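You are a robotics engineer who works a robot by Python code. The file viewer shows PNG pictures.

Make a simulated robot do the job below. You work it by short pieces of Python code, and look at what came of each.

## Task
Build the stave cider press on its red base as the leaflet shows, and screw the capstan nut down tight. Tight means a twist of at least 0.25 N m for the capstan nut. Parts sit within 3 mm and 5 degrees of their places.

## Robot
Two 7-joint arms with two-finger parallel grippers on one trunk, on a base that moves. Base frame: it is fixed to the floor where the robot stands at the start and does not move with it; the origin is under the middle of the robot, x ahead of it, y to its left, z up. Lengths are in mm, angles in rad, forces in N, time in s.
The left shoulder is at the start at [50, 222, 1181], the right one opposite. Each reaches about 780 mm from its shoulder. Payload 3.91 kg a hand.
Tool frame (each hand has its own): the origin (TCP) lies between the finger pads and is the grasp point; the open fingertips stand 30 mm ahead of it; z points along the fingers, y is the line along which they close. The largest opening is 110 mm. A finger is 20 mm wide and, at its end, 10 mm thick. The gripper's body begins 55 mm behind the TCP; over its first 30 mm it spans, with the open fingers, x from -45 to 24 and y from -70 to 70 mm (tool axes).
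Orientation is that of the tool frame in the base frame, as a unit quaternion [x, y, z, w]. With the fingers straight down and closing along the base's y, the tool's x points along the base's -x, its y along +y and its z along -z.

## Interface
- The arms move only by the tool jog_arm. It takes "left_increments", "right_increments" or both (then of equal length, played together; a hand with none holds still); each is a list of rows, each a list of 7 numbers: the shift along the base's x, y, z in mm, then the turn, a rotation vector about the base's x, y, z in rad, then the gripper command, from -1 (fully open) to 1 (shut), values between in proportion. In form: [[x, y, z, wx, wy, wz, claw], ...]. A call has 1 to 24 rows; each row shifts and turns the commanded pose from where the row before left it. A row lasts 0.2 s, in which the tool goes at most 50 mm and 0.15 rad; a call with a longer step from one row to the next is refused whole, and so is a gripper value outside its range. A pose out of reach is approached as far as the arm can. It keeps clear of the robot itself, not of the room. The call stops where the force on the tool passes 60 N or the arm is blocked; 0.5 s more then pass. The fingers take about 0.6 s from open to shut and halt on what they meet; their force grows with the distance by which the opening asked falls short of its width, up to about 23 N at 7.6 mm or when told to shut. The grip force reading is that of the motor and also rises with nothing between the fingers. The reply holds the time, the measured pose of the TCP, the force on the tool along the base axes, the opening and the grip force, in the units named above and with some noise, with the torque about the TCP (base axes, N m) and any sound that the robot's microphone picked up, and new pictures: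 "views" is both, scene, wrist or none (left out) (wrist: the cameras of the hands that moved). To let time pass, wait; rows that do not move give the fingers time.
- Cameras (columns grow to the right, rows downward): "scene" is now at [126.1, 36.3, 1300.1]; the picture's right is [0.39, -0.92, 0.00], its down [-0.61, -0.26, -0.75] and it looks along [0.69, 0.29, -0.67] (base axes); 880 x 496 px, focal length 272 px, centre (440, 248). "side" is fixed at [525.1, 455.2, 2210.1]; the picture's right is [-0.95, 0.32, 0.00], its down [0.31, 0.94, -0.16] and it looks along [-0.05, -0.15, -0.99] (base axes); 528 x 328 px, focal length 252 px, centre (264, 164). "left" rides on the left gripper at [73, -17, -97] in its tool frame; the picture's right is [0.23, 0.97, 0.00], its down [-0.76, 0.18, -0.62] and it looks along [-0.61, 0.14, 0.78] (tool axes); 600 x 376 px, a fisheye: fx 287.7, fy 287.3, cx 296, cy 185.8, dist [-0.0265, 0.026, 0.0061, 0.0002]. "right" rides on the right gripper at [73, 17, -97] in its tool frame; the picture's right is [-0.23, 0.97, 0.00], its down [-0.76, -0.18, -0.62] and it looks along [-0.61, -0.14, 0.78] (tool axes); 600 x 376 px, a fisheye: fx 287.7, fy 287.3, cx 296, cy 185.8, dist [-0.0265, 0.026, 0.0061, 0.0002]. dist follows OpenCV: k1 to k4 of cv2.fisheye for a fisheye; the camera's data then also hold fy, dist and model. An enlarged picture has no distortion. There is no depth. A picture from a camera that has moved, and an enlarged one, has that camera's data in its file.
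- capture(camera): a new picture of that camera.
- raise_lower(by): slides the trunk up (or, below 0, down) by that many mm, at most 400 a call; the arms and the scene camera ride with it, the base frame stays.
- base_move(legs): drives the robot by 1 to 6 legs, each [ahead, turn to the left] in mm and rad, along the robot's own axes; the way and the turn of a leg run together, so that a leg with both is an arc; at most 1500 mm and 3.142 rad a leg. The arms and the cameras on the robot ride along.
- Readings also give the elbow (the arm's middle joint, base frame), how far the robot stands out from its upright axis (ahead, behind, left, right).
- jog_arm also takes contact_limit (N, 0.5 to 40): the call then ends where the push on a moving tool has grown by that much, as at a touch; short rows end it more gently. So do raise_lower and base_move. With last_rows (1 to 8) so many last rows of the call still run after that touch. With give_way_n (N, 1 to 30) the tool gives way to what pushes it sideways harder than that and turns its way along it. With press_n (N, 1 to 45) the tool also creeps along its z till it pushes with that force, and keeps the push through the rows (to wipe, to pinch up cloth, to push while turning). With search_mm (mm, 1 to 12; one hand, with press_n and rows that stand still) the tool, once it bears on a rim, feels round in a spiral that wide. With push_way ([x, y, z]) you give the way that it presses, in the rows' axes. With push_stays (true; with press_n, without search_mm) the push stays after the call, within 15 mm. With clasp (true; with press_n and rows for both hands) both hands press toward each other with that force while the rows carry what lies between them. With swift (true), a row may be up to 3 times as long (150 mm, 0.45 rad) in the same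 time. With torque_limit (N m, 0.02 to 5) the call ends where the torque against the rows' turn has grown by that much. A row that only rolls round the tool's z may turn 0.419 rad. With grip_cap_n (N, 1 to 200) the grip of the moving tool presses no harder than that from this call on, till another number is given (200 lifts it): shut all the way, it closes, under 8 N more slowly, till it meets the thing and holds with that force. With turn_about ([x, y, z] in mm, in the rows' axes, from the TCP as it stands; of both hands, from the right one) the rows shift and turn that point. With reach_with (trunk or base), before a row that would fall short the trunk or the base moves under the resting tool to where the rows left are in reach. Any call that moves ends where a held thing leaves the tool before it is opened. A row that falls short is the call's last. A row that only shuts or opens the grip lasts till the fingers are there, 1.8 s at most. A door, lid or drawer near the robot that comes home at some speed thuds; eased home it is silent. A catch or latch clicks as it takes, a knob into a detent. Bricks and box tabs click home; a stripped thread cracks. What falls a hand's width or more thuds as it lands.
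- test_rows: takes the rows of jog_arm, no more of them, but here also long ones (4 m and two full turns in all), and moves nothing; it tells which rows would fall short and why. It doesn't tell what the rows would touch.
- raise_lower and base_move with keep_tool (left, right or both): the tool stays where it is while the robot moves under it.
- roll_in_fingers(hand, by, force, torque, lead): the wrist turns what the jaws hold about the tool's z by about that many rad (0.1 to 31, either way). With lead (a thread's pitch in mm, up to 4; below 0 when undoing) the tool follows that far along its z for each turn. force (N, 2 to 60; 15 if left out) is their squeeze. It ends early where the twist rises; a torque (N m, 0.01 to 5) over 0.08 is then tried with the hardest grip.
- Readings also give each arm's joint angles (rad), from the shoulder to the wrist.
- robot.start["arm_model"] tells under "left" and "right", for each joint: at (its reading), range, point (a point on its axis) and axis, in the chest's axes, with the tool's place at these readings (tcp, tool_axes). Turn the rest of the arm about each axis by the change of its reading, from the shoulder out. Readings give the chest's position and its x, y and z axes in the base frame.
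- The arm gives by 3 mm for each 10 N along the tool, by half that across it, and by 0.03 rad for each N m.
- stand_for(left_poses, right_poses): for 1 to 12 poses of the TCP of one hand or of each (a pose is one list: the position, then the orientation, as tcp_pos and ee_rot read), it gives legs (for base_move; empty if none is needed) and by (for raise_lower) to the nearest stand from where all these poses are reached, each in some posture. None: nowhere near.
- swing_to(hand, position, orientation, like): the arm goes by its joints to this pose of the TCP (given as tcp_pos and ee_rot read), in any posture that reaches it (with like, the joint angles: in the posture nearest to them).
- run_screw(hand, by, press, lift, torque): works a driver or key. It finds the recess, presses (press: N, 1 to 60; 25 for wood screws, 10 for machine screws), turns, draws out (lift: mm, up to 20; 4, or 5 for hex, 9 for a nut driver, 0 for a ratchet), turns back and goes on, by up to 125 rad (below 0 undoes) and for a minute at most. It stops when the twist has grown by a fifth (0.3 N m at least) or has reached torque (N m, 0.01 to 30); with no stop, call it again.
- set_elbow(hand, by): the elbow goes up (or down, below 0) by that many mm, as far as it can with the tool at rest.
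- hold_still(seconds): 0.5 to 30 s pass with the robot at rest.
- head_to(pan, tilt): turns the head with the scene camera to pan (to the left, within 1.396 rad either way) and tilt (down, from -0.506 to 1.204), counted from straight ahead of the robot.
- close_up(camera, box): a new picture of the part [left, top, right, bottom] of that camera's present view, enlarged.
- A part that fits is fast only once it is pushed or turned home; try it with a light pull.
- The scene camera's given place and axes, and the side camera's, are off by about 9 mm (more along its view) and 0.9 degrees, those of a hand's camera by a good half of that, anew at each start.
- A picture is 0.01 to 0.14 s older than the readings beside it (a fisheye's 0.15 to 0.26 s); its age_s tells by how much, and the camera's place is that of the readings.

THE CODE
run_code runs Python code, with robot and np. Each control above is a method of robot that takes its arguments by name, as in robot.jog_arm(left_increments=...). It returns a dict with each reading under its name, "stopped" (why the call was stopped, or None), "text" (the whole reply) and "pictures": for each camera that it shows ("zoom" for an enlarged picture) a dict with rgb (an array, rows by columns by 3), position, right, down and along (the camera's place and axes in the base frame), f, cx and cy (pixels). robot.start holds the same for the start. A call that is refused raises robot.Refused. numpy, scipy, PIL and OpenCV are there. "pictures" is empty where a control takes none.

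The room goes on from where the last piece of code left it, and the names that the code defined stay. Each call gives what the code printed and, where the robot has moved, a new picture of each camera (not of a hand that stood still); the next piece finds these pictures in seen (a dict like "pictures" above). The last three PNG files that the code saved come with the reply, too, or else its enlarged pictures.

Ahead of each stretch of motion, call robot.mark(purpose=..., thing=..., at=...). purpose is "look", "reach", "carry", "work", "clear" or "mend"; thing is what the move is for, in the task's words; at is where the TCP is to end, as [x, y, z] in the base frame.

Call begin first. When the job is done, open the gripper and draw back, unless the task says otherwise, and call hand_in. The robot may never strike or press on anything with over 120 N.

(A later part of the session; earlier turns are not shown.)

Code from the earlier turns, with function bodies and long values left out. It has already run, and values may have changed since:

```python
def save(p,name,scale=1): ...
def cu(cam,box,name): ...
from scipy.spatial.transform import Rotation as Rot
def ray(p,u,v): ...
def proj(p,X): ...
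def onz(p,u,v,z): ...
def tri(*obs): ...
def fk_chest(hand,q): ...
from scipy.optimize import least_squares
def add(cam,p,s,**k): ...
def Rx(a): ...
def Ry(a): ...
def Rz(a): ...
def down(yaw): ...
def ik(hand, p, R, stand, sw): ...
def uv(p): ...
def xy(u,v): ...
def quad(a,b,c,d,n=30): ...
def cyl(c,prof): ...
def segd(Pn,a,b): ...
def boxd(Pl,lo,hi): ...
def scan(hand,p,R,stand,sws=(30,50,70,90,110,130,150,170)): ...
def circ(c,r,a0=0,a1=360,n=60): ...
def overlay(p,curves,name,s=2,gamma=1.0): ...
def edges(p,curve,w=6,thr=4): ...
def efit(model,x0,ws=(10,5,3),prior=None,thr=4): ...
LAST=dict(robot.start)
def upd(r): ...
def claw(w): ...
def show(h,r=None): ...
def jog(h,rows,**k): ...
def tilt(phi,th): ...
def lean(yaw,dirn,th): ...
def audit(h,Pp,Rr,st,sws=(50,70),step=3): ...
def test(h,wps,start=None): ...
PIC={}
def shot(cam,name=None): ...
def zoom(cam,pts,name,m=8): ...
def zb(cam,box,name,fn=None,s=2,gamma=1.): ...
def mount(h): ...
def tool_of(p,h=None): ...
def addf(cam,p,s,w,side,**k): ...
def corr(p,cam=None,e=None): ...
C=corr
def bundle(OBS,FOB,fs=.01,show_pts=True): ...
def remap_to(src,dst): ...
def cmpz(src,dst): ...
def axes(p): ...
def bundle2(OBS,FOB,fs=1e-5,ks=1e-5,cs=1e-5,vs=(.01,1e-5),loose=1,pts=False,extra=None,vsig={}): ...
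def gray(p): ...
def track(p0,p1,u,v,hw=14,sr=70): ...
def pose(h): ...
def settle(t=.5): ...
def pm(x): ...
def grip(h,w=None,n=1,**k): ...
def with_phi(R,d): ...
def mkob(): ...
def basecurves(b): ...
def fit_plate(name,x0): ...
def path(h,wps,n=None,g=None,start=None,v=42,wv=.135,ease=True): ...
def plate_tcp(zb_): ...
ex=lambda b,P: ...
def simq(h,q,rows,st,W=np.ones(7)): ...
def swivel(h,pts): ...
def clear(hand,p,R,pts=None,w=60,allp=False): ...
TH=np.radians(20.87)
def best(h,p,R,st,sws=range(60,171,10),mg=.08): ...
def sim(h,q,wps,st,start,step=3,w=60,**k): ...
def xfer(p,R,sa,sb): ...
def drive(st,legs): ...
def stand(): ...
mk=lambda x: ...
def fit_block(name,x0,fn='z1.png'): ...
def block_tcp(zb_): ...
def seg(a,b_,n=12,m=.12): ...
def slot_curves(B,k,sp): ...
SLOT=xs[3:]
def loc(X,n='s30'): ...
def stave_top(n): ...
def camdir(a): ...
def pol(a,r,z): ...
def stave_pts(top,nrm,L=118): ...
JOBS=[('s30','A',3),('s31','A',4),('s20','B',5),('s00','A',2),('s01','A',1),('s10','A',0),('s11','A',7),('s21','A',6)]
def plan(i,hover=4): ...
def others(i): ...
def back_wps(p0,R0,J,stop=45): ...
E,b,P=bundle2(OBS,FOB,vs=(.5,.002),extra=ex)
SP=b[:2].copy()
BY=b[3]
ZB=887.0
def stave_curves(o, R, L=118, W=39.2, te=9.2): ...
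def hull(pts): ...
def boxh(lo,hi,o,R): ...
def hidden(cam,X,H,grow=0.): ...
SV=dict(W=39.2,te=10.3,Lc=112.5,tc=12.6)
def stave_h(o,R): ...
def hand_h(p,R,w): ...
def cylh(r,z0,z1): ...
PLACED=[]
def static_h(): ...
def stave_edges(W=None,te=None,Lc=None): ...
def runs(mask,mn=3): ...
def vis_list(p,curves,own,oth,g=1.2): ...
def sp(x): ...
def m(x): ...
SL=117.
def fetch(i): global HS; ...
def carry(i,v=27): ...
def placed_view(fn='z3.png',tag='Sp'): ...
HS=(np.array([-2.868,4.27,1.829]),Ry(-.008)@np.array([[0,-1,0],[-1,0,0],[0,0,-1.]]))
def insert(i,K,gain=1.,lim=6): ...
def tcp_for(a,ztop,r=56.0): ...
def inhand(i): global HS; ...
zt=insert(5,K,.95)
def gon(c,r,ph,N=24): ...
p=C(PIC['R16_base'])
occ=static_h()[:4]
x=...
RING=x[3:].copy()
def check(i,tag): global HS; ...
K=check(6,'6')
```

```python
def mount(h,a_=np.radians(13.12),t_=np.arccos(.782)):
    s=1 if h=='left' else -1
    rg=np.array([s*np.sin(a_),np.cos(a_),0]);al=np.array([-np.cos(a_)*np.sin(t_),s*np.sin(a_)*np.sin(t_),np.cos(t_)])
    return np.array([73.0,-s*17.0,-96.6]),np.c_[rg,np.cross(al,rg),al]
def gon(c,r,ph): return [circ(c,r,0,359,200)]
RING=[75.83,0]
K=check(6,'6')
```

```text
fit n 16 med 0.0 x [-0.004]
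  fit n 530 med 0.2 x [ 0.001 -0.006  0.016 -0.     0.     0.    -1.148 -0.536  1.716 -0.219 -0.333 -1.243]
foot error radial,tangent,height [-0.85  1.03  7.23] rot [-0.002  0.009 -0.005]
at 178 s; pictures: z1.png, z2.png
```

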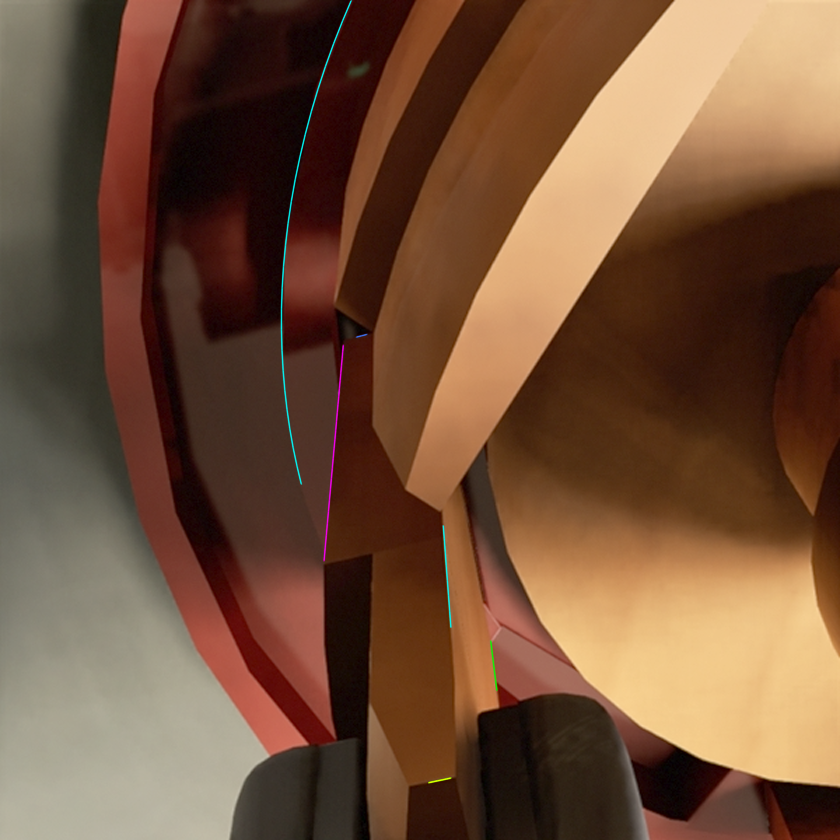

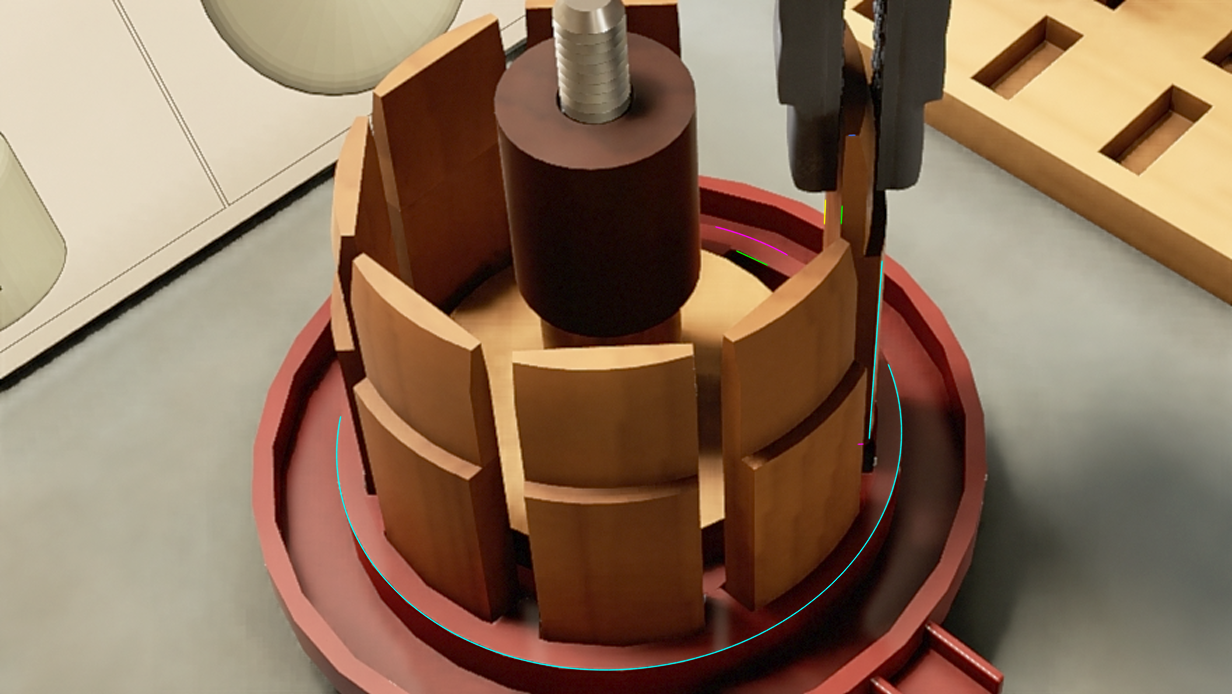

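```python
zt=insert(6,K,.9)
assert 982.5<zt<986.3
OFF=np.array([-.5,-.3])
fetch(7);inhand(7);placed_view();carry(7,v=22);K=check(7,'7')
```

```text
right t 181.6 stop stopped in row 13 (right hand): the force on the tool changed by as much as was asked; the commanded pose now lies on the row's line, as far along as the tool got p [528.795 -33.485 986.888] z [-0.001  0.005 -1.   ] yaw -0.4272 F [0.4, 0.8, 0.4] T [-0.03, 0.01, -0.02] w 7.8 gf 23.2
    q [1.691, 1.15, -1.92, 2.033, -1.63, 1.332, -1.67] elbow [372.5, -263.9, 1248.0] chest [105.3, 183.1, 1234.7]
     {"right joints allow a turn about the tool's z of": [4.538, -1.222], 'stopped in row 13 (right hand)': "the force on the tool changed by as much as was asked; the commanded pose now lies on the row's line, as far along as the tool got"}
top z 984.8 foot [ -0.7    0.18 -19.19]
right t 182.2 stop None p [528.786 -33.489 986.884] z [-0.001  0.005 -1.   ] yaw -0.427 F [0.3, 0.2, 0.2] T [0.01, 0.0, -0.05] w 26.1 gf 0.1
    q [1.691, 1.15, -1.92, 2.033, -1.63, 1.332, -1.669] elbow [372.5, -263.9, 1248.0] chest [105.4, 183.1, 1234.8]
     {'left_mean force': [-0.27, 0.31, 0.03], 'right_mean force': [-0.13, 0.15, 0.01], "right joints allow a turn about the tool's z of": [4.538, -1.222]}
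rows 14 finger clear [ 10  10  10  11  24  48  67  88 117 157 192 193 183 176 173] (161, 'leaf', 'body') 0.0
right t 185.3 stop None p [ 671.776 -226.067  963.539] z [-0.003 -0.002 -1.   ] yaw -1.205 F [0.2, 0.8, -0.2] T [-0.02, 0.02, 0.01] w 26.1 gf 0.1
    q [1.548, 1.054, -1.85, 1.054, -1.433, 1.311, -1.789] elbow [396.2, -249.3, 1226.9] chest [105.4, 183.1, 1235.2]
     {"right joints allow a turn about the tool's z of": [4.712, -1.222]}
grasp error [ 1.3 -1.4  1.7]
right t 185.9 stop None p [ 672.631 -229.449  966.175] z [-0.004 -0.004 -1.   ] yaw -1.2042 F [-0.6, 0.2, -0.4] T [-0.02, 0.05, 0.0] w 7.9 gf 23.2
    q [1.552, 1.051, -1.848, 1.044, -1.431, 1.316, -1.798] elbow [394.9, -247.0, 1226.0] chest [105.4, 183.1, 1235.2]
     {"right joints allow a turn about the tool's z of": [4.712, -1.222]}
HS [1.703 4.27  3.431]
  fit n 16 med 0.01 x [1.189]
rows 20 stave clear [160 156 147 132 116 101  89  78  69  60  52  44  36  29  20   8   7   7] (171, 'leaf', 'body') 0.0
right t 190.2 stop None p [ 575.676  -34.141 1012.486] z [ 0.002  0.006 -1.   ] yaw 0.36 F [0.5, 0.3, 0.1] T [-0.03, -0.02, 0.02] w 7.9 gf 22.8
    q [1.693, 1.07, -1.836, 1.845, -1.553, 1.398, -2.571] elbow [392.7, -250.0, 1247.6] chest [105.4, 183.1, 1235.6]
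     {"right joints allow a turn about the tool's z of": [5.585, -0.349]}
  mean F [-0.15, -0.11, 0.06] [-0.19, 0.11, -0.65]
  fit n 16 med 0.0 x [-0.044]
  fit n 497 med 0.27 x [-0.217 -0.395 -0.057 -0.041  0.008  0.001 -0.271 -0.671  0.26  -0.121  0.024 -0.948]
foot error radial,tangent,height [-2.72 -4.28  6.44] rot [-0.039  0.012 -0.001]
at 191 s; pictures: scene, right, side, z3.png, z1.png, z2.png
```

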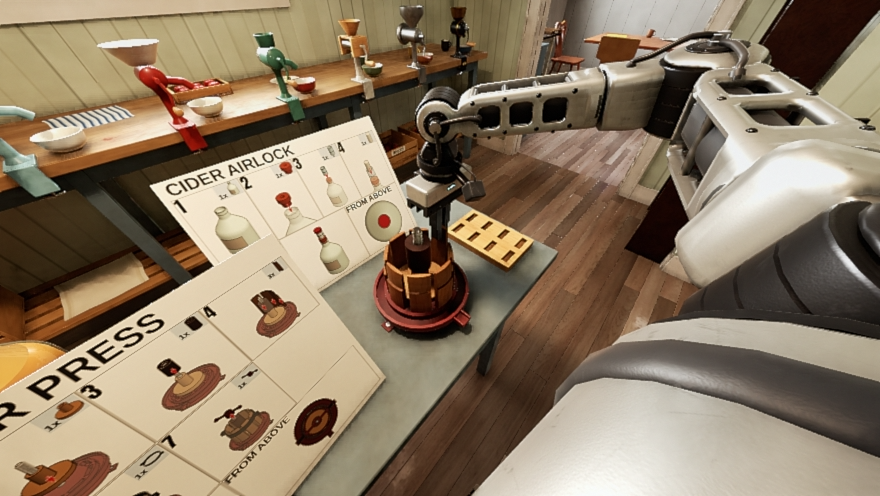

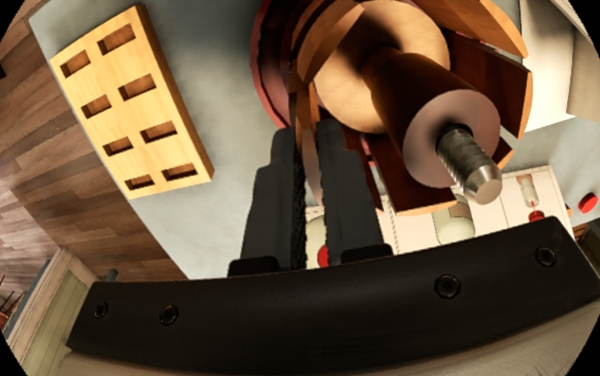

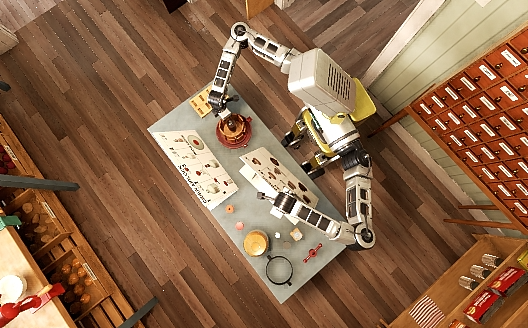

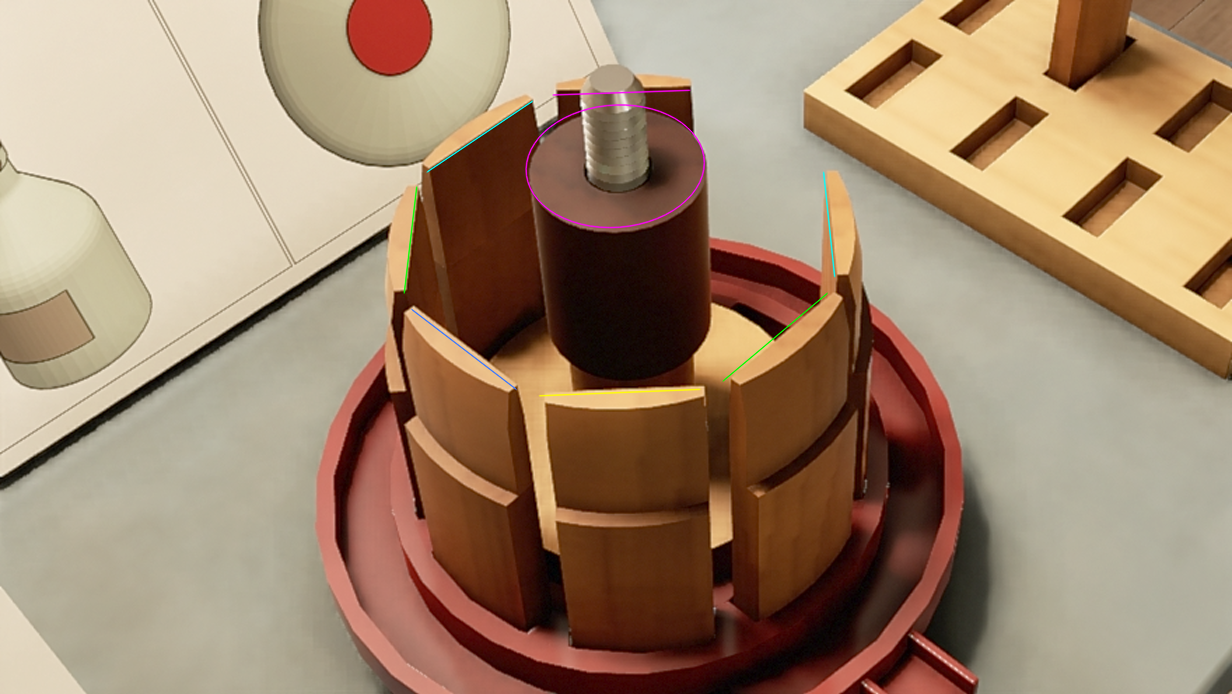

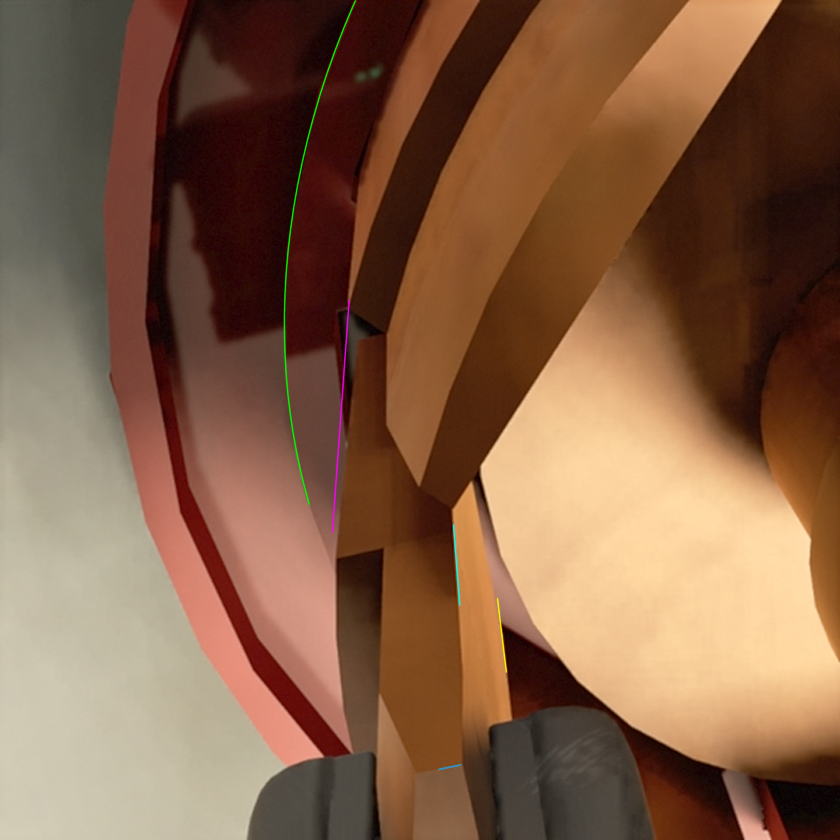

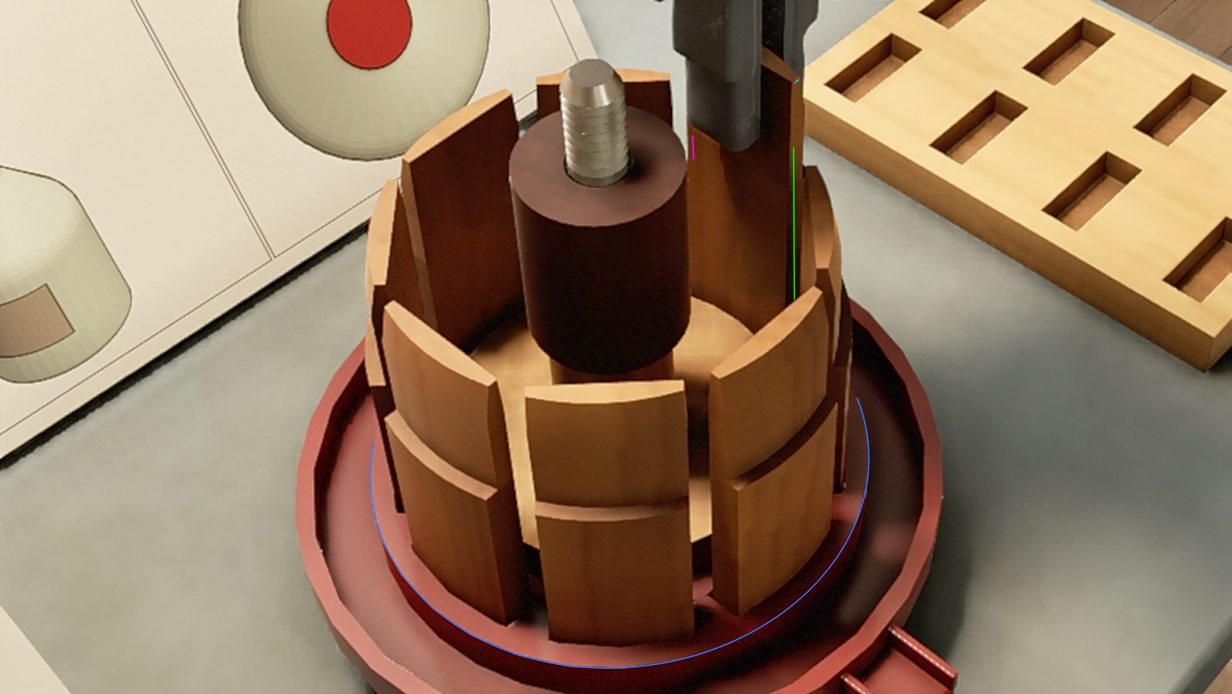

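```python
a=plan(7)['a'];vf=C(PIC['Rf7']);p1,R1=pose('right')
HS=(np.array([1.703,4.27,3.431])+np.array([-1.189,0,0]),np.array([[0,-1,0],[-1,0,0],[0,0,-1.]]))
o=p1+R1@HS[0];bot=o-SL*(R1@HS[1])[:,2];print('nominal',Rz(a).T@(bot-pol(a,56,ZB-1)))
cs=Rz(a).T@(onz(vf,357/1.4,341/1.4,o[2]-113.5)-np.r_[SP,ZB]);cq=Rz(a).T@(onz(vf,337/1.4,312/1.4,ZB-1)-np.r_[SP,ZB])
print(cs,cq);e=(cs[:2]-[66.2,-19.8])-(cq[:2]-[66.5,-20.4]);print('error',e)
K=dict(d=-Rz(a)@np.r_[e,bot[2]-(ZB-1)],bot=bot,rv=np.zeros(3),p=p1)
```

```text
nominal [-1.048  0.804  6.453]
[ 64.456 -19.152   8.95 ] [ 66.784 -20.73   -1.   ]
error [-2.029  0.977]
at 191 s; pictures: none, as the robot has not moved
```

```python
zt=insert(7,K,.95)
p=zoom('scene',np.r_[circ([*SP,ZB],72),circ([*SP,1030],60)],'S20',m=3);overlay(p,[],'z2.png',1.2,.7)
HC=np.array([553.,798,862])
p=zoom('left',circ(HC,100),'L30_hoop');overlay(C(p),[circ(P[n],1.5) for n in('lug1a','lug1b','lug2a')],'z1.png',2,.6)
p=zoom('side',circ(HC,100),'T_hoop',m=2);overlay(C(p),[circ(P[n],1.5) for n in('lug1a','lug1b','lug2a')],'z3.png',2.5,.6)
```

```text
right t 193.5 stop None p [577.123 -37.367 987.443] z [ 0.001  0.005 -1.   ] yaw 0.3605 F [-0.9, -0.9, 4.5] T [-0.05, 0.07, -0.03] w 7.9 gf 23.3
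    q [1.639, 1.065, -1.852, 1.827, -1.592, 1.344, -2.576] elbow [389.5, -252.0, 1241.5] chest [105.6, 182.1, 1235.9]
     {"right joints allow a turn about the tool's z of": [5.585, -0.349]}
top z 984.0 foot [  2.33   0.56 -19.97]
at 194 s; pictures: scene, right, side, z2.png, z1.png, z3.png
```

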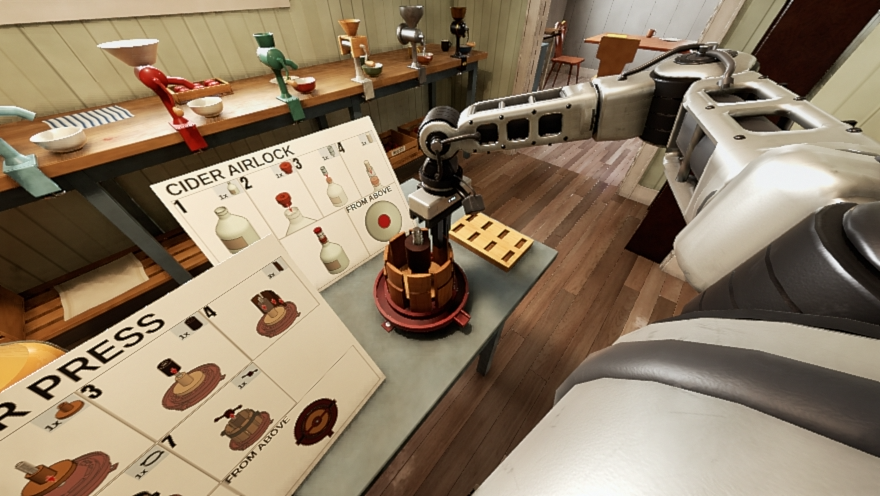

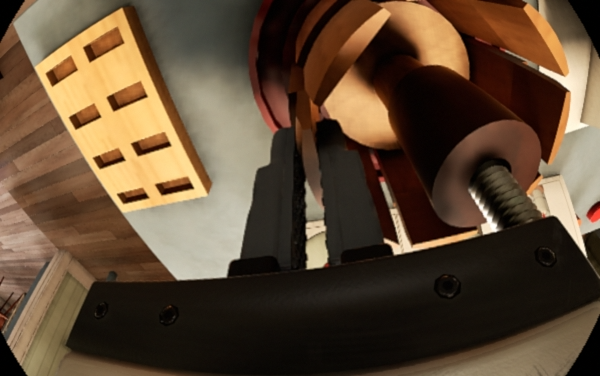

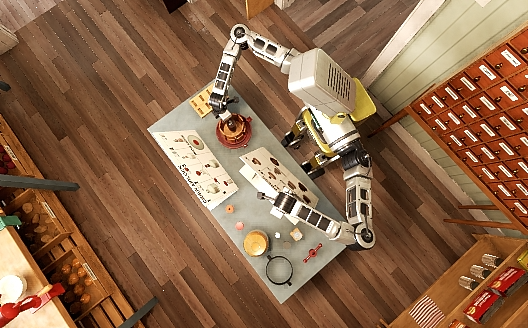

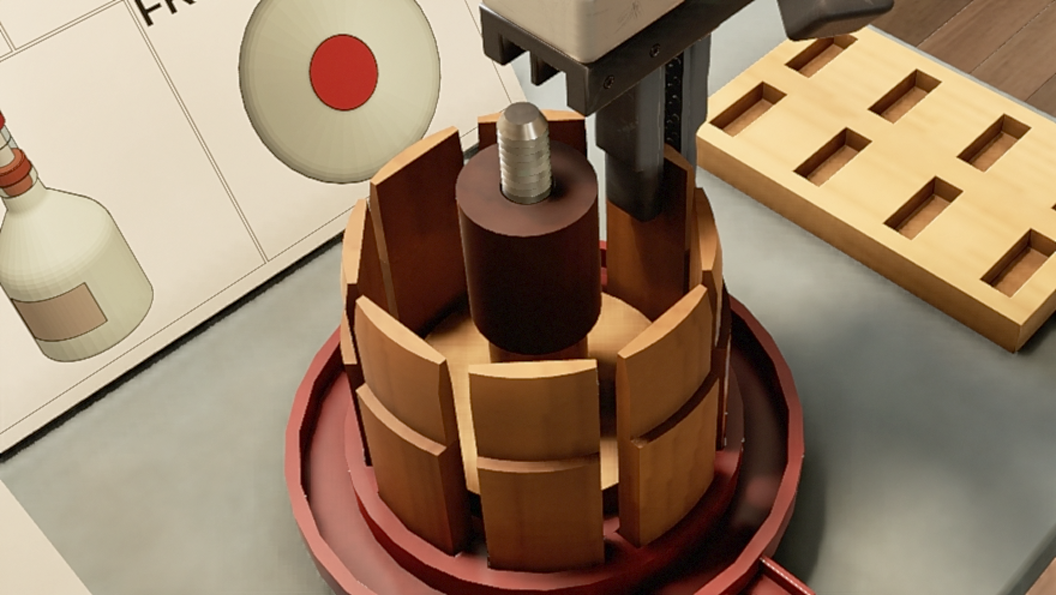

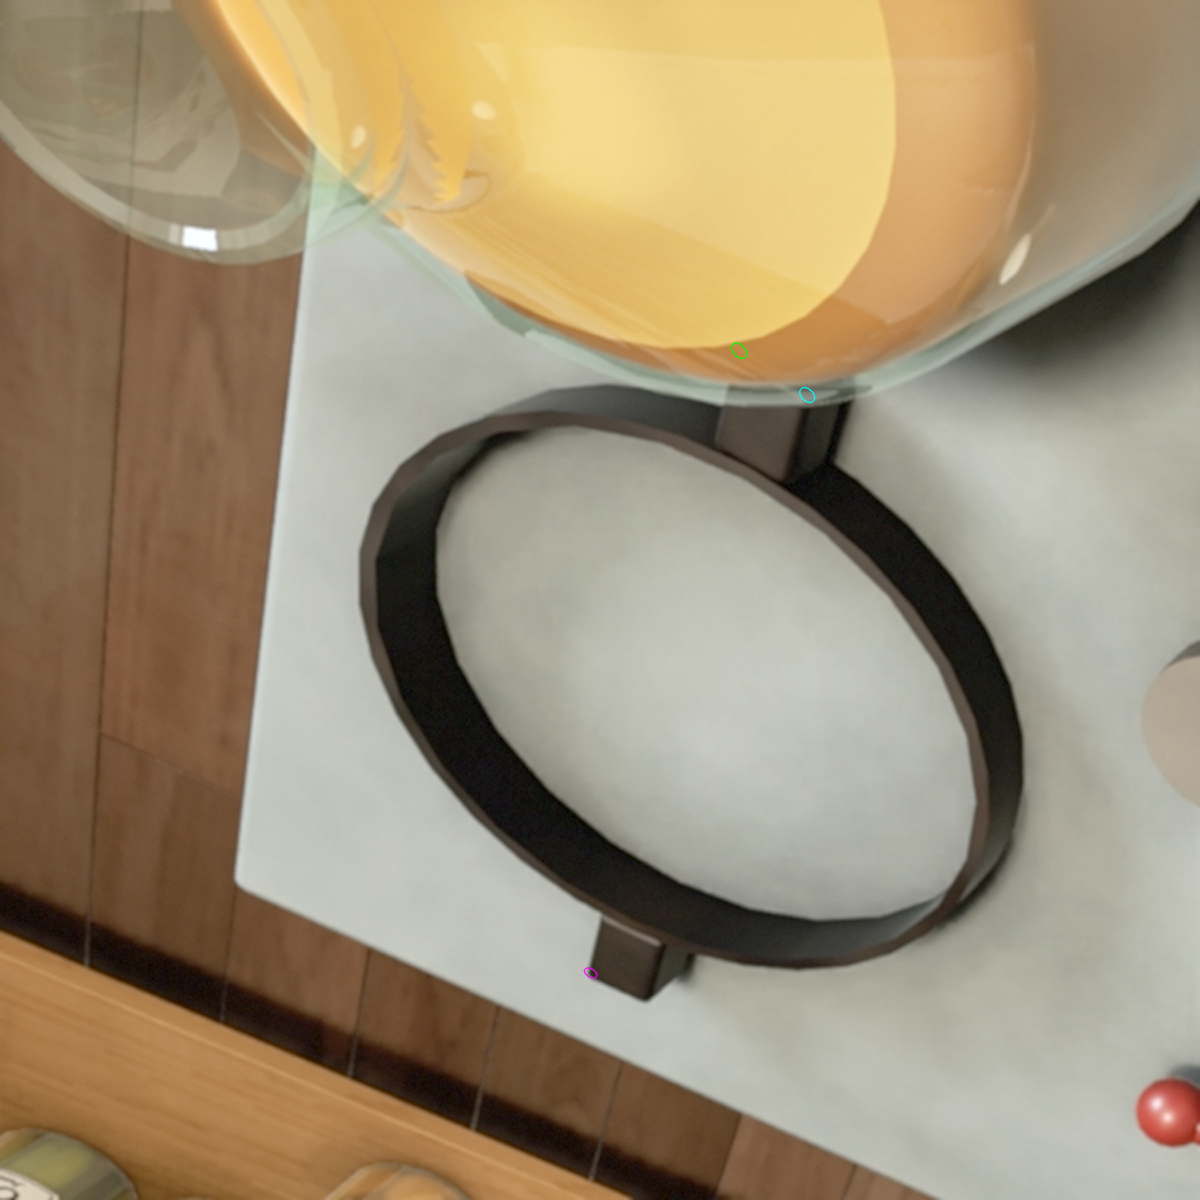

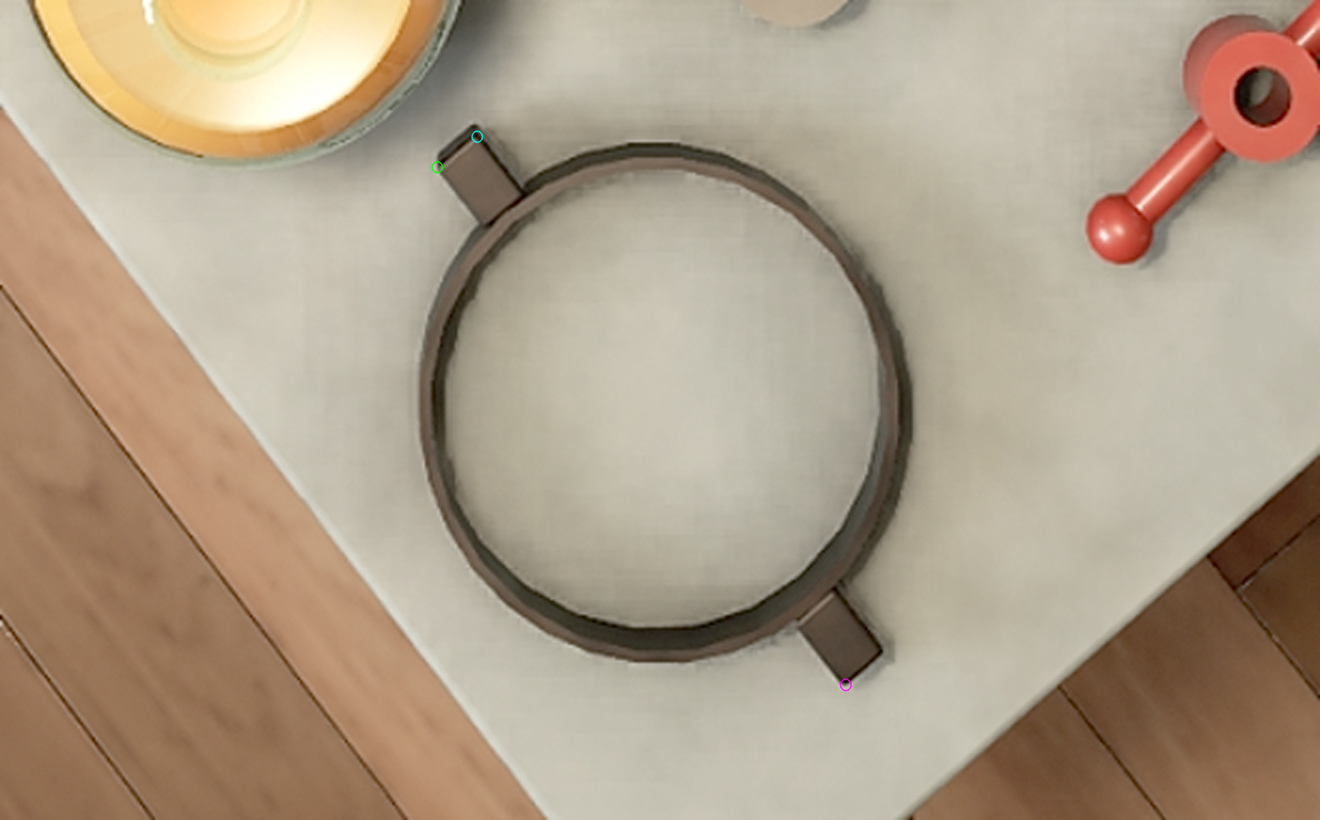

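```python
A=[C(PIC[n]) for n in ('L30_hoop','T_hoop','L1_far','L2_far')]
def hoop_curves(c,R,ri=66.3,ro=69.8,lw=14,lr=91,lz=0):
    L=[circ([0,0,0],ri,0,359,90),circ([0,0,0],ro,10,170,40),circ([0,0,0],ro,190,350,40)]
    for s in(1,-1): L+=[seg([s*ro,lw/2,lz],[s*lr,lw/2,lz]),seg([s*ro,-lw/2,lz],[s*lr,-lw/2,lz]),seg([s*lr,-lw/2,lz],[s*lr,lw/2,lz])]
    return [np.array(c)+x@R.T for x in L]
hm=lambda x:[(p,c) for p in A for c in hoop_curves(x[:3],Rz(x[3]),*x[4:])]
c0=(P['lug1b']+P['lug2a'])/2
xo=efit(hm,[*c0,TH+np.pi/2,66.3,69.8,14,91],ws=(3,2.5,2))
overlay(A[0],hoop_curves(xo[:3],Rz(xo[3]),*xo[4:])+[circ([*xo[:2],841],xo[4])],'z1.png',1.5,.6)
print(np.degrees(xo[3]),np.degrees(BY)-90)
NU=P['nut'].copy();d=P['ball2']-NU;NA=np.arctan2(d[1],d[0]);print(NU,P['ball2'],np.degrees(NA),np.linalg.norm(d[:2]))
PH=np.r_[xo[:2]+81*Rz(xo[3])[:2,0],873.5];RH=camdir(xo[3]-np.pi);PP=pol(BY-np.pi/2,81,978);RP=camdir(BY+np.pi/2)
hds=np.arange(-1.1,.31,.1)
for z in (1236,):
  for u in (720,760,800,840):
    print(u,z)
    for nm,ps in dict(hoop=[(PH,RH),(PH+[-60,-60,300],RH)],place=[(PP,RP),(PP+[0,0,110],RP)],nut=[(NU+[0,0,3],camdir(NA))],spin=[(np.r_[SP,1075],camdir(0)),(np.r_[SP,1040],camdir(0))]).items():
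        print('  ',nm,[min(best('left',p,R,(*xy(u,-210),hd,z))[0] for p,R in ps) for hd in hds])
print(hds.round(1))
```

```text
fit n 922 med 0.72 x [553.199 799.284 861.581   1.94   65.49   69.14   14.658  91.298]
111.16511832681158 110.73646996997661
[359.986 771.051 869.858] [411.255 794.339 860.977] 24.429103479119373 56.31031319632317
720 1236
   hoop [-999, -999, -999, -999, -999, -999, -999, -999, -999, -999, -999, -999, -999, -999, -999]
   place [50, 64, 76, 75, 84, 83, 89, 88, 88, 92, 84, -999, -999, -999, -999]
   nut [52, 75, 85, 95, 105, 113, 121, 130, 134, 137, 139, 139, 140, 140, 140]
   spin [123, 141, 156, 155, 163, 159, 155, 151, 141, -999, -999, -999, -999, -999, -999]
760 1236
   hoop [-999, -999, -999, -999, -999, -999, -999, -999, -999, -999, 112, -999, -999, -999, -999]
   place [64, 75, 74, 83, 82, 88, 87, 86, 86, 83, -999, -999, -999, -999, -999]
   nut [83, 93, 102, 111, 119, 126, 131, 137, 139, 140, 140, 140, 140, 140, 140]
   spin [141, 139, 152, 148, 155, 151, 146, -999, -999, -999, -999, -999, -999, -999, -999]
800 1236
   hoop [-999, -999, -999, -999, -999, -999, -999, -999, -999, 143, 146, 142, -999, -999, -999]
   place [63, 74, 82, 81, 80, 86, 85, 84, 79, -999, -999, -999, -999, -999, -999]
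   nut [100, 109, 117, 124, 130, 134, 138, 140, 140, 140, 140, 140, 140, 140, 140]
   spin [138, 149, 145, 151, 146, 139, -999, -999, -999, -999, -999, -999, -999, -999, -999]
840 1236
   hoop [-999, -999, -999, -999, -999, -999, -999, -999, -999, 169, 175, 174, 158, -999, -999]
   place [73, 81, 80, 79, 84, 83, 83, -999, -999, -999, -999, -999, -999, -999, -999]
   nut [115, 122, 128, 133, 137, 139, 140, 140, 140, 140, 140, 140, 140, 140, 140]
   spin [146, 142, 147, 140, -999, -999, -999, -999, -999, -999, -999, -999, -999, -999, -999]
[-1.1 -1.  -0.9 -0.8 -0.7 -0.6 -0.5 -0.4 -0.3 -0.2 -0.1  0.   0.1  0.2  0.3]
at 194 s; pictures: z1.png
```

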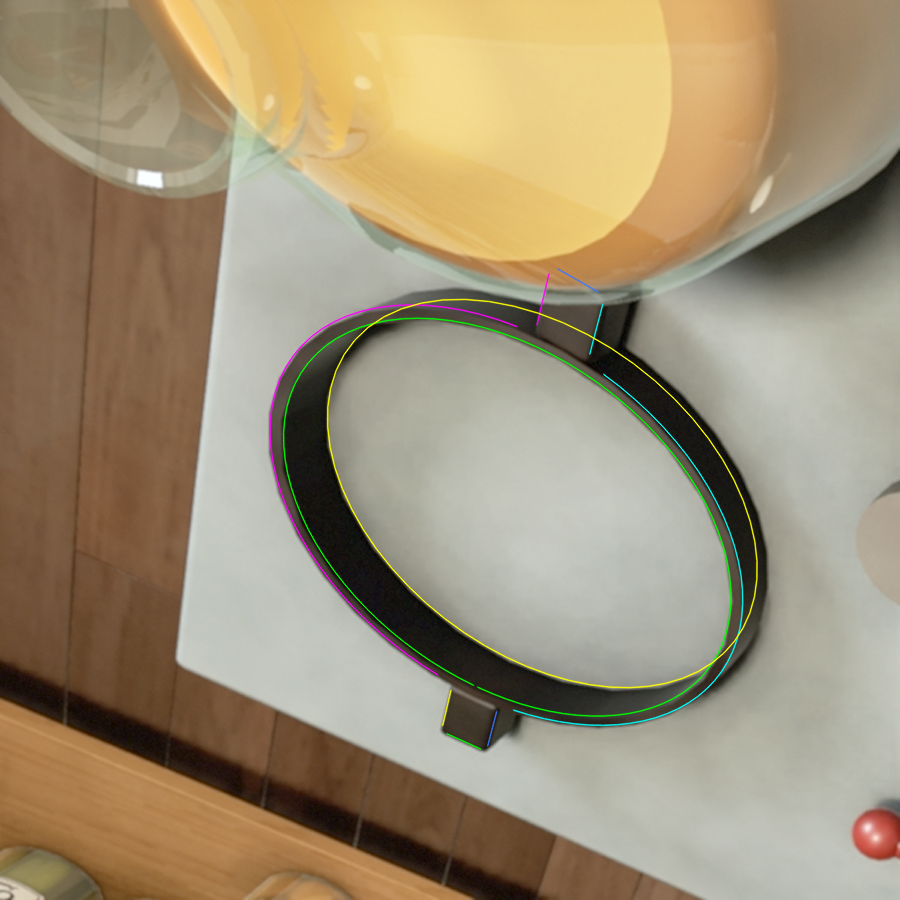

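```python
SH_=(*xy(815,-200),-.25,1236);SH2=(*SH_[:2],-.8,1236)
mk=lambda x:[[-50,x[0]],[x[1],0],[75,SH_[2]-stand()[2]-x[0]]]
sol=least_squares(lambda x:drive(stand(),mk(x))[-1,:2]-SH_[:2],[-1.2,-200]);legs=np.round(mk(sol.x),3).tolist();tr=drive(stand(),legs)
body=np.array([[60,150],[60,-150],[0,180],[0,-180],[-200,150],[-200,-150],[-293,110],[-293,-110]])
print(legs,'nearest body v',max(uv(t[:2]+Rz(t[2])[:2,:2]@q)[1] for t in tr for q in body),'min heading',tr[:,2].min(),'min x',min((t[:2]+Rz(t[2])[:2,:2]@q)[0] for t in tr for q in list(body)+[[250,-500]]))
s_=xfer(*pose('left'),stand(),SH_);print(s_[0])
q,s_=sim('left',LAST['left_joint angles'],[([500,700,1180],RH),(PH+[-4,-10,200],RH),(PH+[0,0,70],RH),(PH,RH)],SH_,s_,step=3,w=36)
q,s_=sim('left',q,[(PH+[0,0,40],RH),(PH+[-50,-10,190],RH),([440,790,1180],RH)],SH_,s_,step=3,w=14)
s_=xfer(*s_,SH_,SH2);print(s_[0])
q,s_=sim('left',q,[([560,230,1185],RP),(PP+[0,10,170],RP),(PP+[0,0,50],RP),(PP,RP)],SH2,s_,step=3,w=14)
RN=camdir(NA)
q,s_=sim('left',q,[(PP+[0,0,70],RP),([490,160,1150],camdir(-1.)),([400,450,1190],camdir(-.3)),([362,730,1130],RN),(NU+[0,0,70],RN),(NU+[0,0,3],RN)],SH2,s_,step=3,w=56)
q,s_=sim('left',q,[(NU+[0,0,70],RN),([362,730,1130],RN),([400,450,1190],RN),([530,80,1150],RN),(np.r_[SP,1070],RN)],SH2,s_,step=6,w=36)
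```

```text
[[-50.0, -1.35], [-201.641, 0.0], [75.0, 0.935]] nearest body v -49.63460846283273 min heading -1.1852623039858725 min x -379.9074640957407
[ 479.463  468.734 1199.924]
   0 [ 479.  476. 1198.] [ 2.1   0.96 -1.7   1.91 -1.19  1.76 -0.05] sw 93 ez 1327 (63, 'leaf', 'fing') err 0.0
   3 [ 487.  570. 1194.] [ 2.12  1.22 -1.72  1.91 -1.26  1.86 -0.27] sw 85 ez 1297 (83, 'leaf', 'fing') err 0.0
   6 [ 497.  684. 1181.] [ 2.13  1.45 -1.73  1.78 -1.42  1.95 -0.6 ] sw 78 ez 1263 (130, 'leaf', 'fing') err 0.0
   9 [ 510.  804. 1137.] [ 2.09  1.58 -1.78  1.51 -1.6   1.88 -1.03] sw 77 ez 1240 (176, 'leaf', 'upper') err 0.0
   12 [ 520.  867. 1053.] [ 1.96  1.6  -1.92  1.3  -1.59  1.6  -1.25] sw 88 ez 1234 (164, 'bottle', 'cam') err 0.0
   15 [523. 874. 931.] [ 1.71  1.49 -2.16  1.17 -1.37  1.17 -1.32] sw 112 ez 1231 (119, 'bottle', 'cam') err 0.0
   18 [523. 874. 872.] [ 1.52  1.37 -2.23  1.05 -1.17  0.96 -1.4 ] sw 127 ez 1220 (102, 'bottle', 'cam') err 0.0
 rows 19 min clear (63, 'leaf', 'fing') leaf-arm 150 margin j6 0.05 err 0.0 sw 127
   0 [523. 874. 879.] [ 1.55  1.39 -2.23  1.07 -1.2   0.99 -1.38] sw 125 ez 1222 (102, 'bottle', 'cam') err 0.0
   3 [512. 872. 965.] [ 1.82  1.58 -2.1   1.27 -1.49  1.3  -1.28] sw 103 ez 1230 (138, 'bottle', 'cam') err 0.0
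   6 [ 470.  862. 1070.] [ 1.98  1.77 -1.81  1.52 -1.66  1.73 -1.2 ] sw 80 ez 1215 (185, 'leaf', 'upper') err 0.0
   9 [ 444.  808. 1158.] [ 1.84  1.77 -1.41  1.73 -1.56  2.   -0.99] sw 71 ez 1229 (188, 'leaf', 'upper') err 0.0
   11 [ 439.  789. 1178.] [ 1.56  1.76 -1.12  1.77 -1.47  2.01 -0.92] sw 73 ez 1245 (189, 'leaf', 'fing') err 0.0
 rows 12 min clear (102, 'bottle', 'cam') leaf-arm 153 margin j6 0.00 err 0.0 sw 73
[ 614.697  517.123 1180.   ]
   0 [ 612.  509. 1179.] [ 1.56  1.74 -1.11  1.78 -1.47  2.01 -0.87] sw 73 ez 1245 (78, 'leaf', 'upper') err 0.0
   3 [ 598.  417. 1181.] [ 1.74  1.52 -1.28  1.84 -1.43  2.01 -0.42] sw 73 ez 1247 (78, 'leaf', 'upper') err 0.5
   6 [ 574.  300. 1183.] [ 1.73  1.19 -1.31  1.79 -1.41  1.96  0.09] sw 77 ez 1262 (52, 'leaf', 'fing') err 0.0
   9 [ 545.  180. 1178.] [ 1.73  0.82 -1.36  1.59 -1.45  1.9   0.39] sw 81 ez 1274 (48, 'leaf', 'fing') err 0.0
   12 [ 524.  103. 1125.] [ 1.64  0.6  -1.42  1.44 -1.54  1.77  0.44] sw 84 ez 1257 (88, 'leaf', 'upper') err 0.0
   15 [ 524.   97. 1004.] [ 1.44  0.6  -1.51  1.44 -1.68  1.55  0.43] sw 86 ez 1204 (46, 'leaf', 'upper') err 0.0
   17 [524.  97. 976.] [ 1.39  0.59 -1.53  1.42 -1.71  1.49  0.43] sw 87 ez 1191 (32, 'leaf', 'fore') err 0.0
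 rows 18 min clear (32, 'leaf', 'fore') leaf-arm 32 margin j6 0.00 err 0.5 sw 87
   0 [524.  97. 985.] [ 1.41  0.59 -1.52  1.43 -1.7   1.51  0.43] sw 87 ez 1195 (38, 'leaf', 'fore') err 0.0
   3 [ 520.  103. 1077.] [ 1.56  0.62 -1.45  1.49 -1.59  1.68  0.51] sw 85 ez 1235 (65, 'leaf', 'back') err 0.0
   6 [ 480.  179. 1155.] [ 1.69  0.82 -1.36  1.83 -1.41  1.84  0.9 ] sw 83 ez 1265 (48, 'leaf', 'fing') err 0.0
   9 [ 441.  288. 1177.] [ 1.76  1.14 -1.27  2.21 -1.21  1.89  1.29] sw 81 ez 1269 (50, 'leaf', 'fing') err 0.0
   12 [ 406.  414. 1188.] [ 1.89  1.6  -1.15  2.49 -0.94  2.    1.45] sw 71 ez 1247 (52, 'leaf', 'fing') err 0.0
   15 [ 387.  545. 1186.] [ 1.6   2.39 -0.83  2.51 -0.93  2.    0.97] sw 71 ez 1244 (49, 'leaf', 'fing') err 6.1
   18 [ 432.  641. 1162.] [ 1.64  2.56 -1.1   2.25 -1.28  2.    0.77] sw 73 ez 1228 (64, 'leaf', 'fing') err 75.4
   21 [ 464.  731. 1123.] [ 1.76  2.56 -1.29  1.95 -1.58  2.    0.6 ] sw 69 ez 1196 (122, 'leaf', 'upper') err 106.8
   24 [ 427.  425. 1163.] [ 0.79  1.91 -0.34  2.47 -1.03  1.73  1.97] sw 94 ez 1315 (28, 'leaf', 'fing') err 397.9
   27 [ 427.  425. 1163.] [ 0.79  1.91 -0.34  2.47 -1.03  1.73  1.97] sw 94 ez 1315 (28, 'leaf', 'fing') err 452.4
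   28 [ 427.  425. 1163.] [ 0.79  1.91 -0.34  2.47 -1.03  1.73  1.97] sw 94 ez 1315 (28, 'leaf', 'fing') err 457.5
 rows 29 min clear (0, 'leaf', 'back') leaf-arm 38 margin j6 0.00 err 457.5 sw 94
   0 [ 427.  425. 1171.] [ 0.78  1.91 -0.29  2.46 -1.01  1.76  1.97] sw 93 ez 1315 (36, 'leaf', 'fing') err 0.0
   6 [ 429.  394. 1403.] [ 0.3   2.5   0.35  1.72 -0.5   2.    1.61] sw 120 ez 1473 (157, 'leaf', 'upper') err 0.0
   12 [ 448.  228. 1401.] [-0.44  2.57  1.09  1.37 -0.71  2.    1.96] sw 115 ez 1466 (157, 'leaf', 'upper') err 90.3
   18 [ 480.  158. 1328.] [-0.92  2.57  1.53  1.34 -1.08  2.    2.09] sw 95 ez 1393 (150, 'leaf', 'upper') err 281.2
   24 [ 292.  322. 1307.] [-0.51  2.57  1.97  2.45 -0.82  2.01  1.31] sw 149 ez 1466 (157, 'leaf', 'upper') err 698.6
   27 [ 793.  349. 1254.] [-1.15  2.57 -2.57  0.03  2.42  1.85  0.71] sw 133 ez 1350 (113, 'leaf2', 'fing') err 703.4
 rows 28 min clear (36, 'leaf', 'fing') leaf-arm 116 margin j1 0.00 err 703.4 sw 133
at 194 s; pictures: none, as the robot has not moved
```

```python
def W_pick(): return [([510,700,1175],RH),(PH+[-4,-15,200],RH),(PH+[0,0,70],RH),(PH,RH)]
def W_place(): return [(PH+[0,0,40],RH),(PH+[-10,-10,190],RH),([520,760,1165],RH),([545,500,1185],RH),([545,230,1185],RP),(PP+[0,10,170],RP),(PP+[0,0,50],RP),(PP,RP)]
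def W_nut(RN): return [(PP+[0,0,70],RP),([520,150,1160],RP),([520,400,1185],camdir(-1.)),([470,640,1170],camdir(-.4)),([385,760,1090],RN),(NU+[0,0,70],RN),(NU+[0,0,3],RN)]
def W_spin(RN): return [(NU+[0,0,70],RN),([385,760,1090],RN),([470,640,1170],RN),([520,400,1185],RN),([545,130,1175],RN),(np.r_[SP,1100],RN),(np.r_[SP,1040],RN)]
for u,v,hd in ((760,-200,-.5),(740,-200,-.5),(740,-200,-.42),(720,-200,-.42),(750,-205,-.58)):
    st=(*xy(u,v),hd,1236);print('==',u,v,hd);s_=xfer(*pose('left'),stand(),st);q=LAST['left_joint angles']
    for w,wd in ((W_pick(),36),(W_place(),14),(W_nut(RN),56),(W_spin(RN),36)):
        q,s_=sim('left',q,w,st,s_,step=0,w=wd);print('      ',q.round(2))
```

```text
== 760 -200 -0.5
 rows 22 min clear (59, 'leaf', 'upper') leaf-arm 59 margin j1 0.00 err 162.9 sw 59
       [-0.48  0.97  0.91  0.92 -2.19  1.5  -1.73]
 rows 31 min clear (0, 'leaf', 'fing') leaf-arm 61 margin j1 0.00 err 127.6 sw 118
       [-1.15  2.55  0.96  1.83 -1.3   1.13  0.36]
 rows 31 min clear (0, 'leaf', 'fing') leaf-arm 83 margin j6 0.00 err 0.0 sw 102
       [ 1.66  2.47 -1.96  1.48 -1.6   1.21 -0.06]
 rows 30 min clear (0, 'leaf', 'fing') leaf-arm 132 margin j1 0.00 err 58.4 sw 111
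       [-1.15  2.56  1.18  1.69 -1.26  1.38  1.94]
== 740 -200 -0.5
 rows 23 min clear (61, 'leaf', 'fing') leaf-arm 74 margin j6 0.01 err 294.0 sw 66
       [ 2.96  1.55 -2.5   0.74 -1.88  2.   -1.57]
 rows 31 min clear (91, 'leaf', 'upper') leaf-arm 91 margin j3 0.00 err 302.3 sw 158
       [ 2.1  -0.28 -2.57  0.31 -0.26  1.81 -0.24]
 rows 31 min clear (146, 'leaf', 'upper') leaf-arm 146 margin j2 0.00 err 474.1 sw -10
       [ 2.47  0.86  2.57  0.03 -0.08  2.01 -0.1 ]
 rows 30 min clear (157, 'leaf', 'upper') leaf-arm 157 margin j3 0.02 err 526.3 sw -159
       [2.63 0.09 2.55 0.24 0.39 1.91 0.59]
== 740 -200 -0.42
 rows 22 min clear (62, 'leaf', 'fing') leaf-arm 78 margin j1 0.00 err 96.7 sw 142
       [ 1.13  1.59 -2.08  0.83 -0.81  0.93 -1.8 ]
 rows 31 min clear (34, 'leaf', 'upper') leaf-arm 34 margin j6 0.01 err 7.5 sw 88
       [ 1.44  0.23 -1.61  1.33 -1.68  1.48  0.32]
 rows 31 min clear (35, 'leaf', 'fing') leaf-arm 38 margin j6 0.00 err 0.0 sw 90
       [ 1.92  2.51 -2.16  1.82 -1.95  1.3   0.29]
 rows 30 min clear (36, 'lock', 'body') leaf-arm 72 margin j6 0.01 err 0.0 sw 82
       [ 1.51 -0.1  -1.46  0.78 -1.7   1.61  1.72]
== 720 -200 -0.42
 rows 22 min clear (62, 'leaf', 'fing') leaf-arm 73 margin j1 0.00 err 105.8 sw 148
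       [ 0.82  1.56 -1.86  0.72 -0.67  0.95 -1.92]
 rows 31 min clear (0, 'leaf', 'fing') leaf-arm 75 margin j1 0.00 err 122.7 sw 118
       [-1.15  2.56  0.98  1.89 -1.33  1.12  0.36]
 rows 31 min clear (0, 'leaf', 'fing') leaf-arm 83 margin j6 0.00 err 0.0 sw 108
       [ 1.6   2.33 -2.    1.36 -1.5   1.15 -0.14]
 rows 30 min clear (2, 'leaf', 'fing') leaf-arm 135 margin j1 0.00 err 60.1 sw 110
       [-1.15  2.56  1.2   1.76 -1.27  1.37  1.93]
== 750 -205 -0.58
 rows 23 min clear (60, 'leaf', 'fing') leaf-arm 68 margin j1 0.00 err 317.3 sw 69
       [ 2.97  1.55 -2.57  0.76 -1.81  2.   -1.45]
 rows 31 min clear (23, 'leaf', 'cam') leaf-arm 24 margin j2 0.00 err 560.0 sw -162
       [ 0.93 -0.4   2.57  0.22 -2.86  2.01 -3.  ]
 rows 31 min clear (23, 'leaf', 'cam') leaf-arm 24 margin j2 0.00 err 667.2 sw -153
       [ 1.22 -0.4   2.57  0.46 -1.97  2.01 -3.  ]
 rows 30 min clear (37, 'leaf', 'cam') leaf-arm 40 margin j2 0.00 err 1273.7 sw -91
       [ 0.26 -0.4  -2.55  0.03  2.86 -0.12 -3.  ]
at 194 s; pictures: none, as the robot has not moved
```

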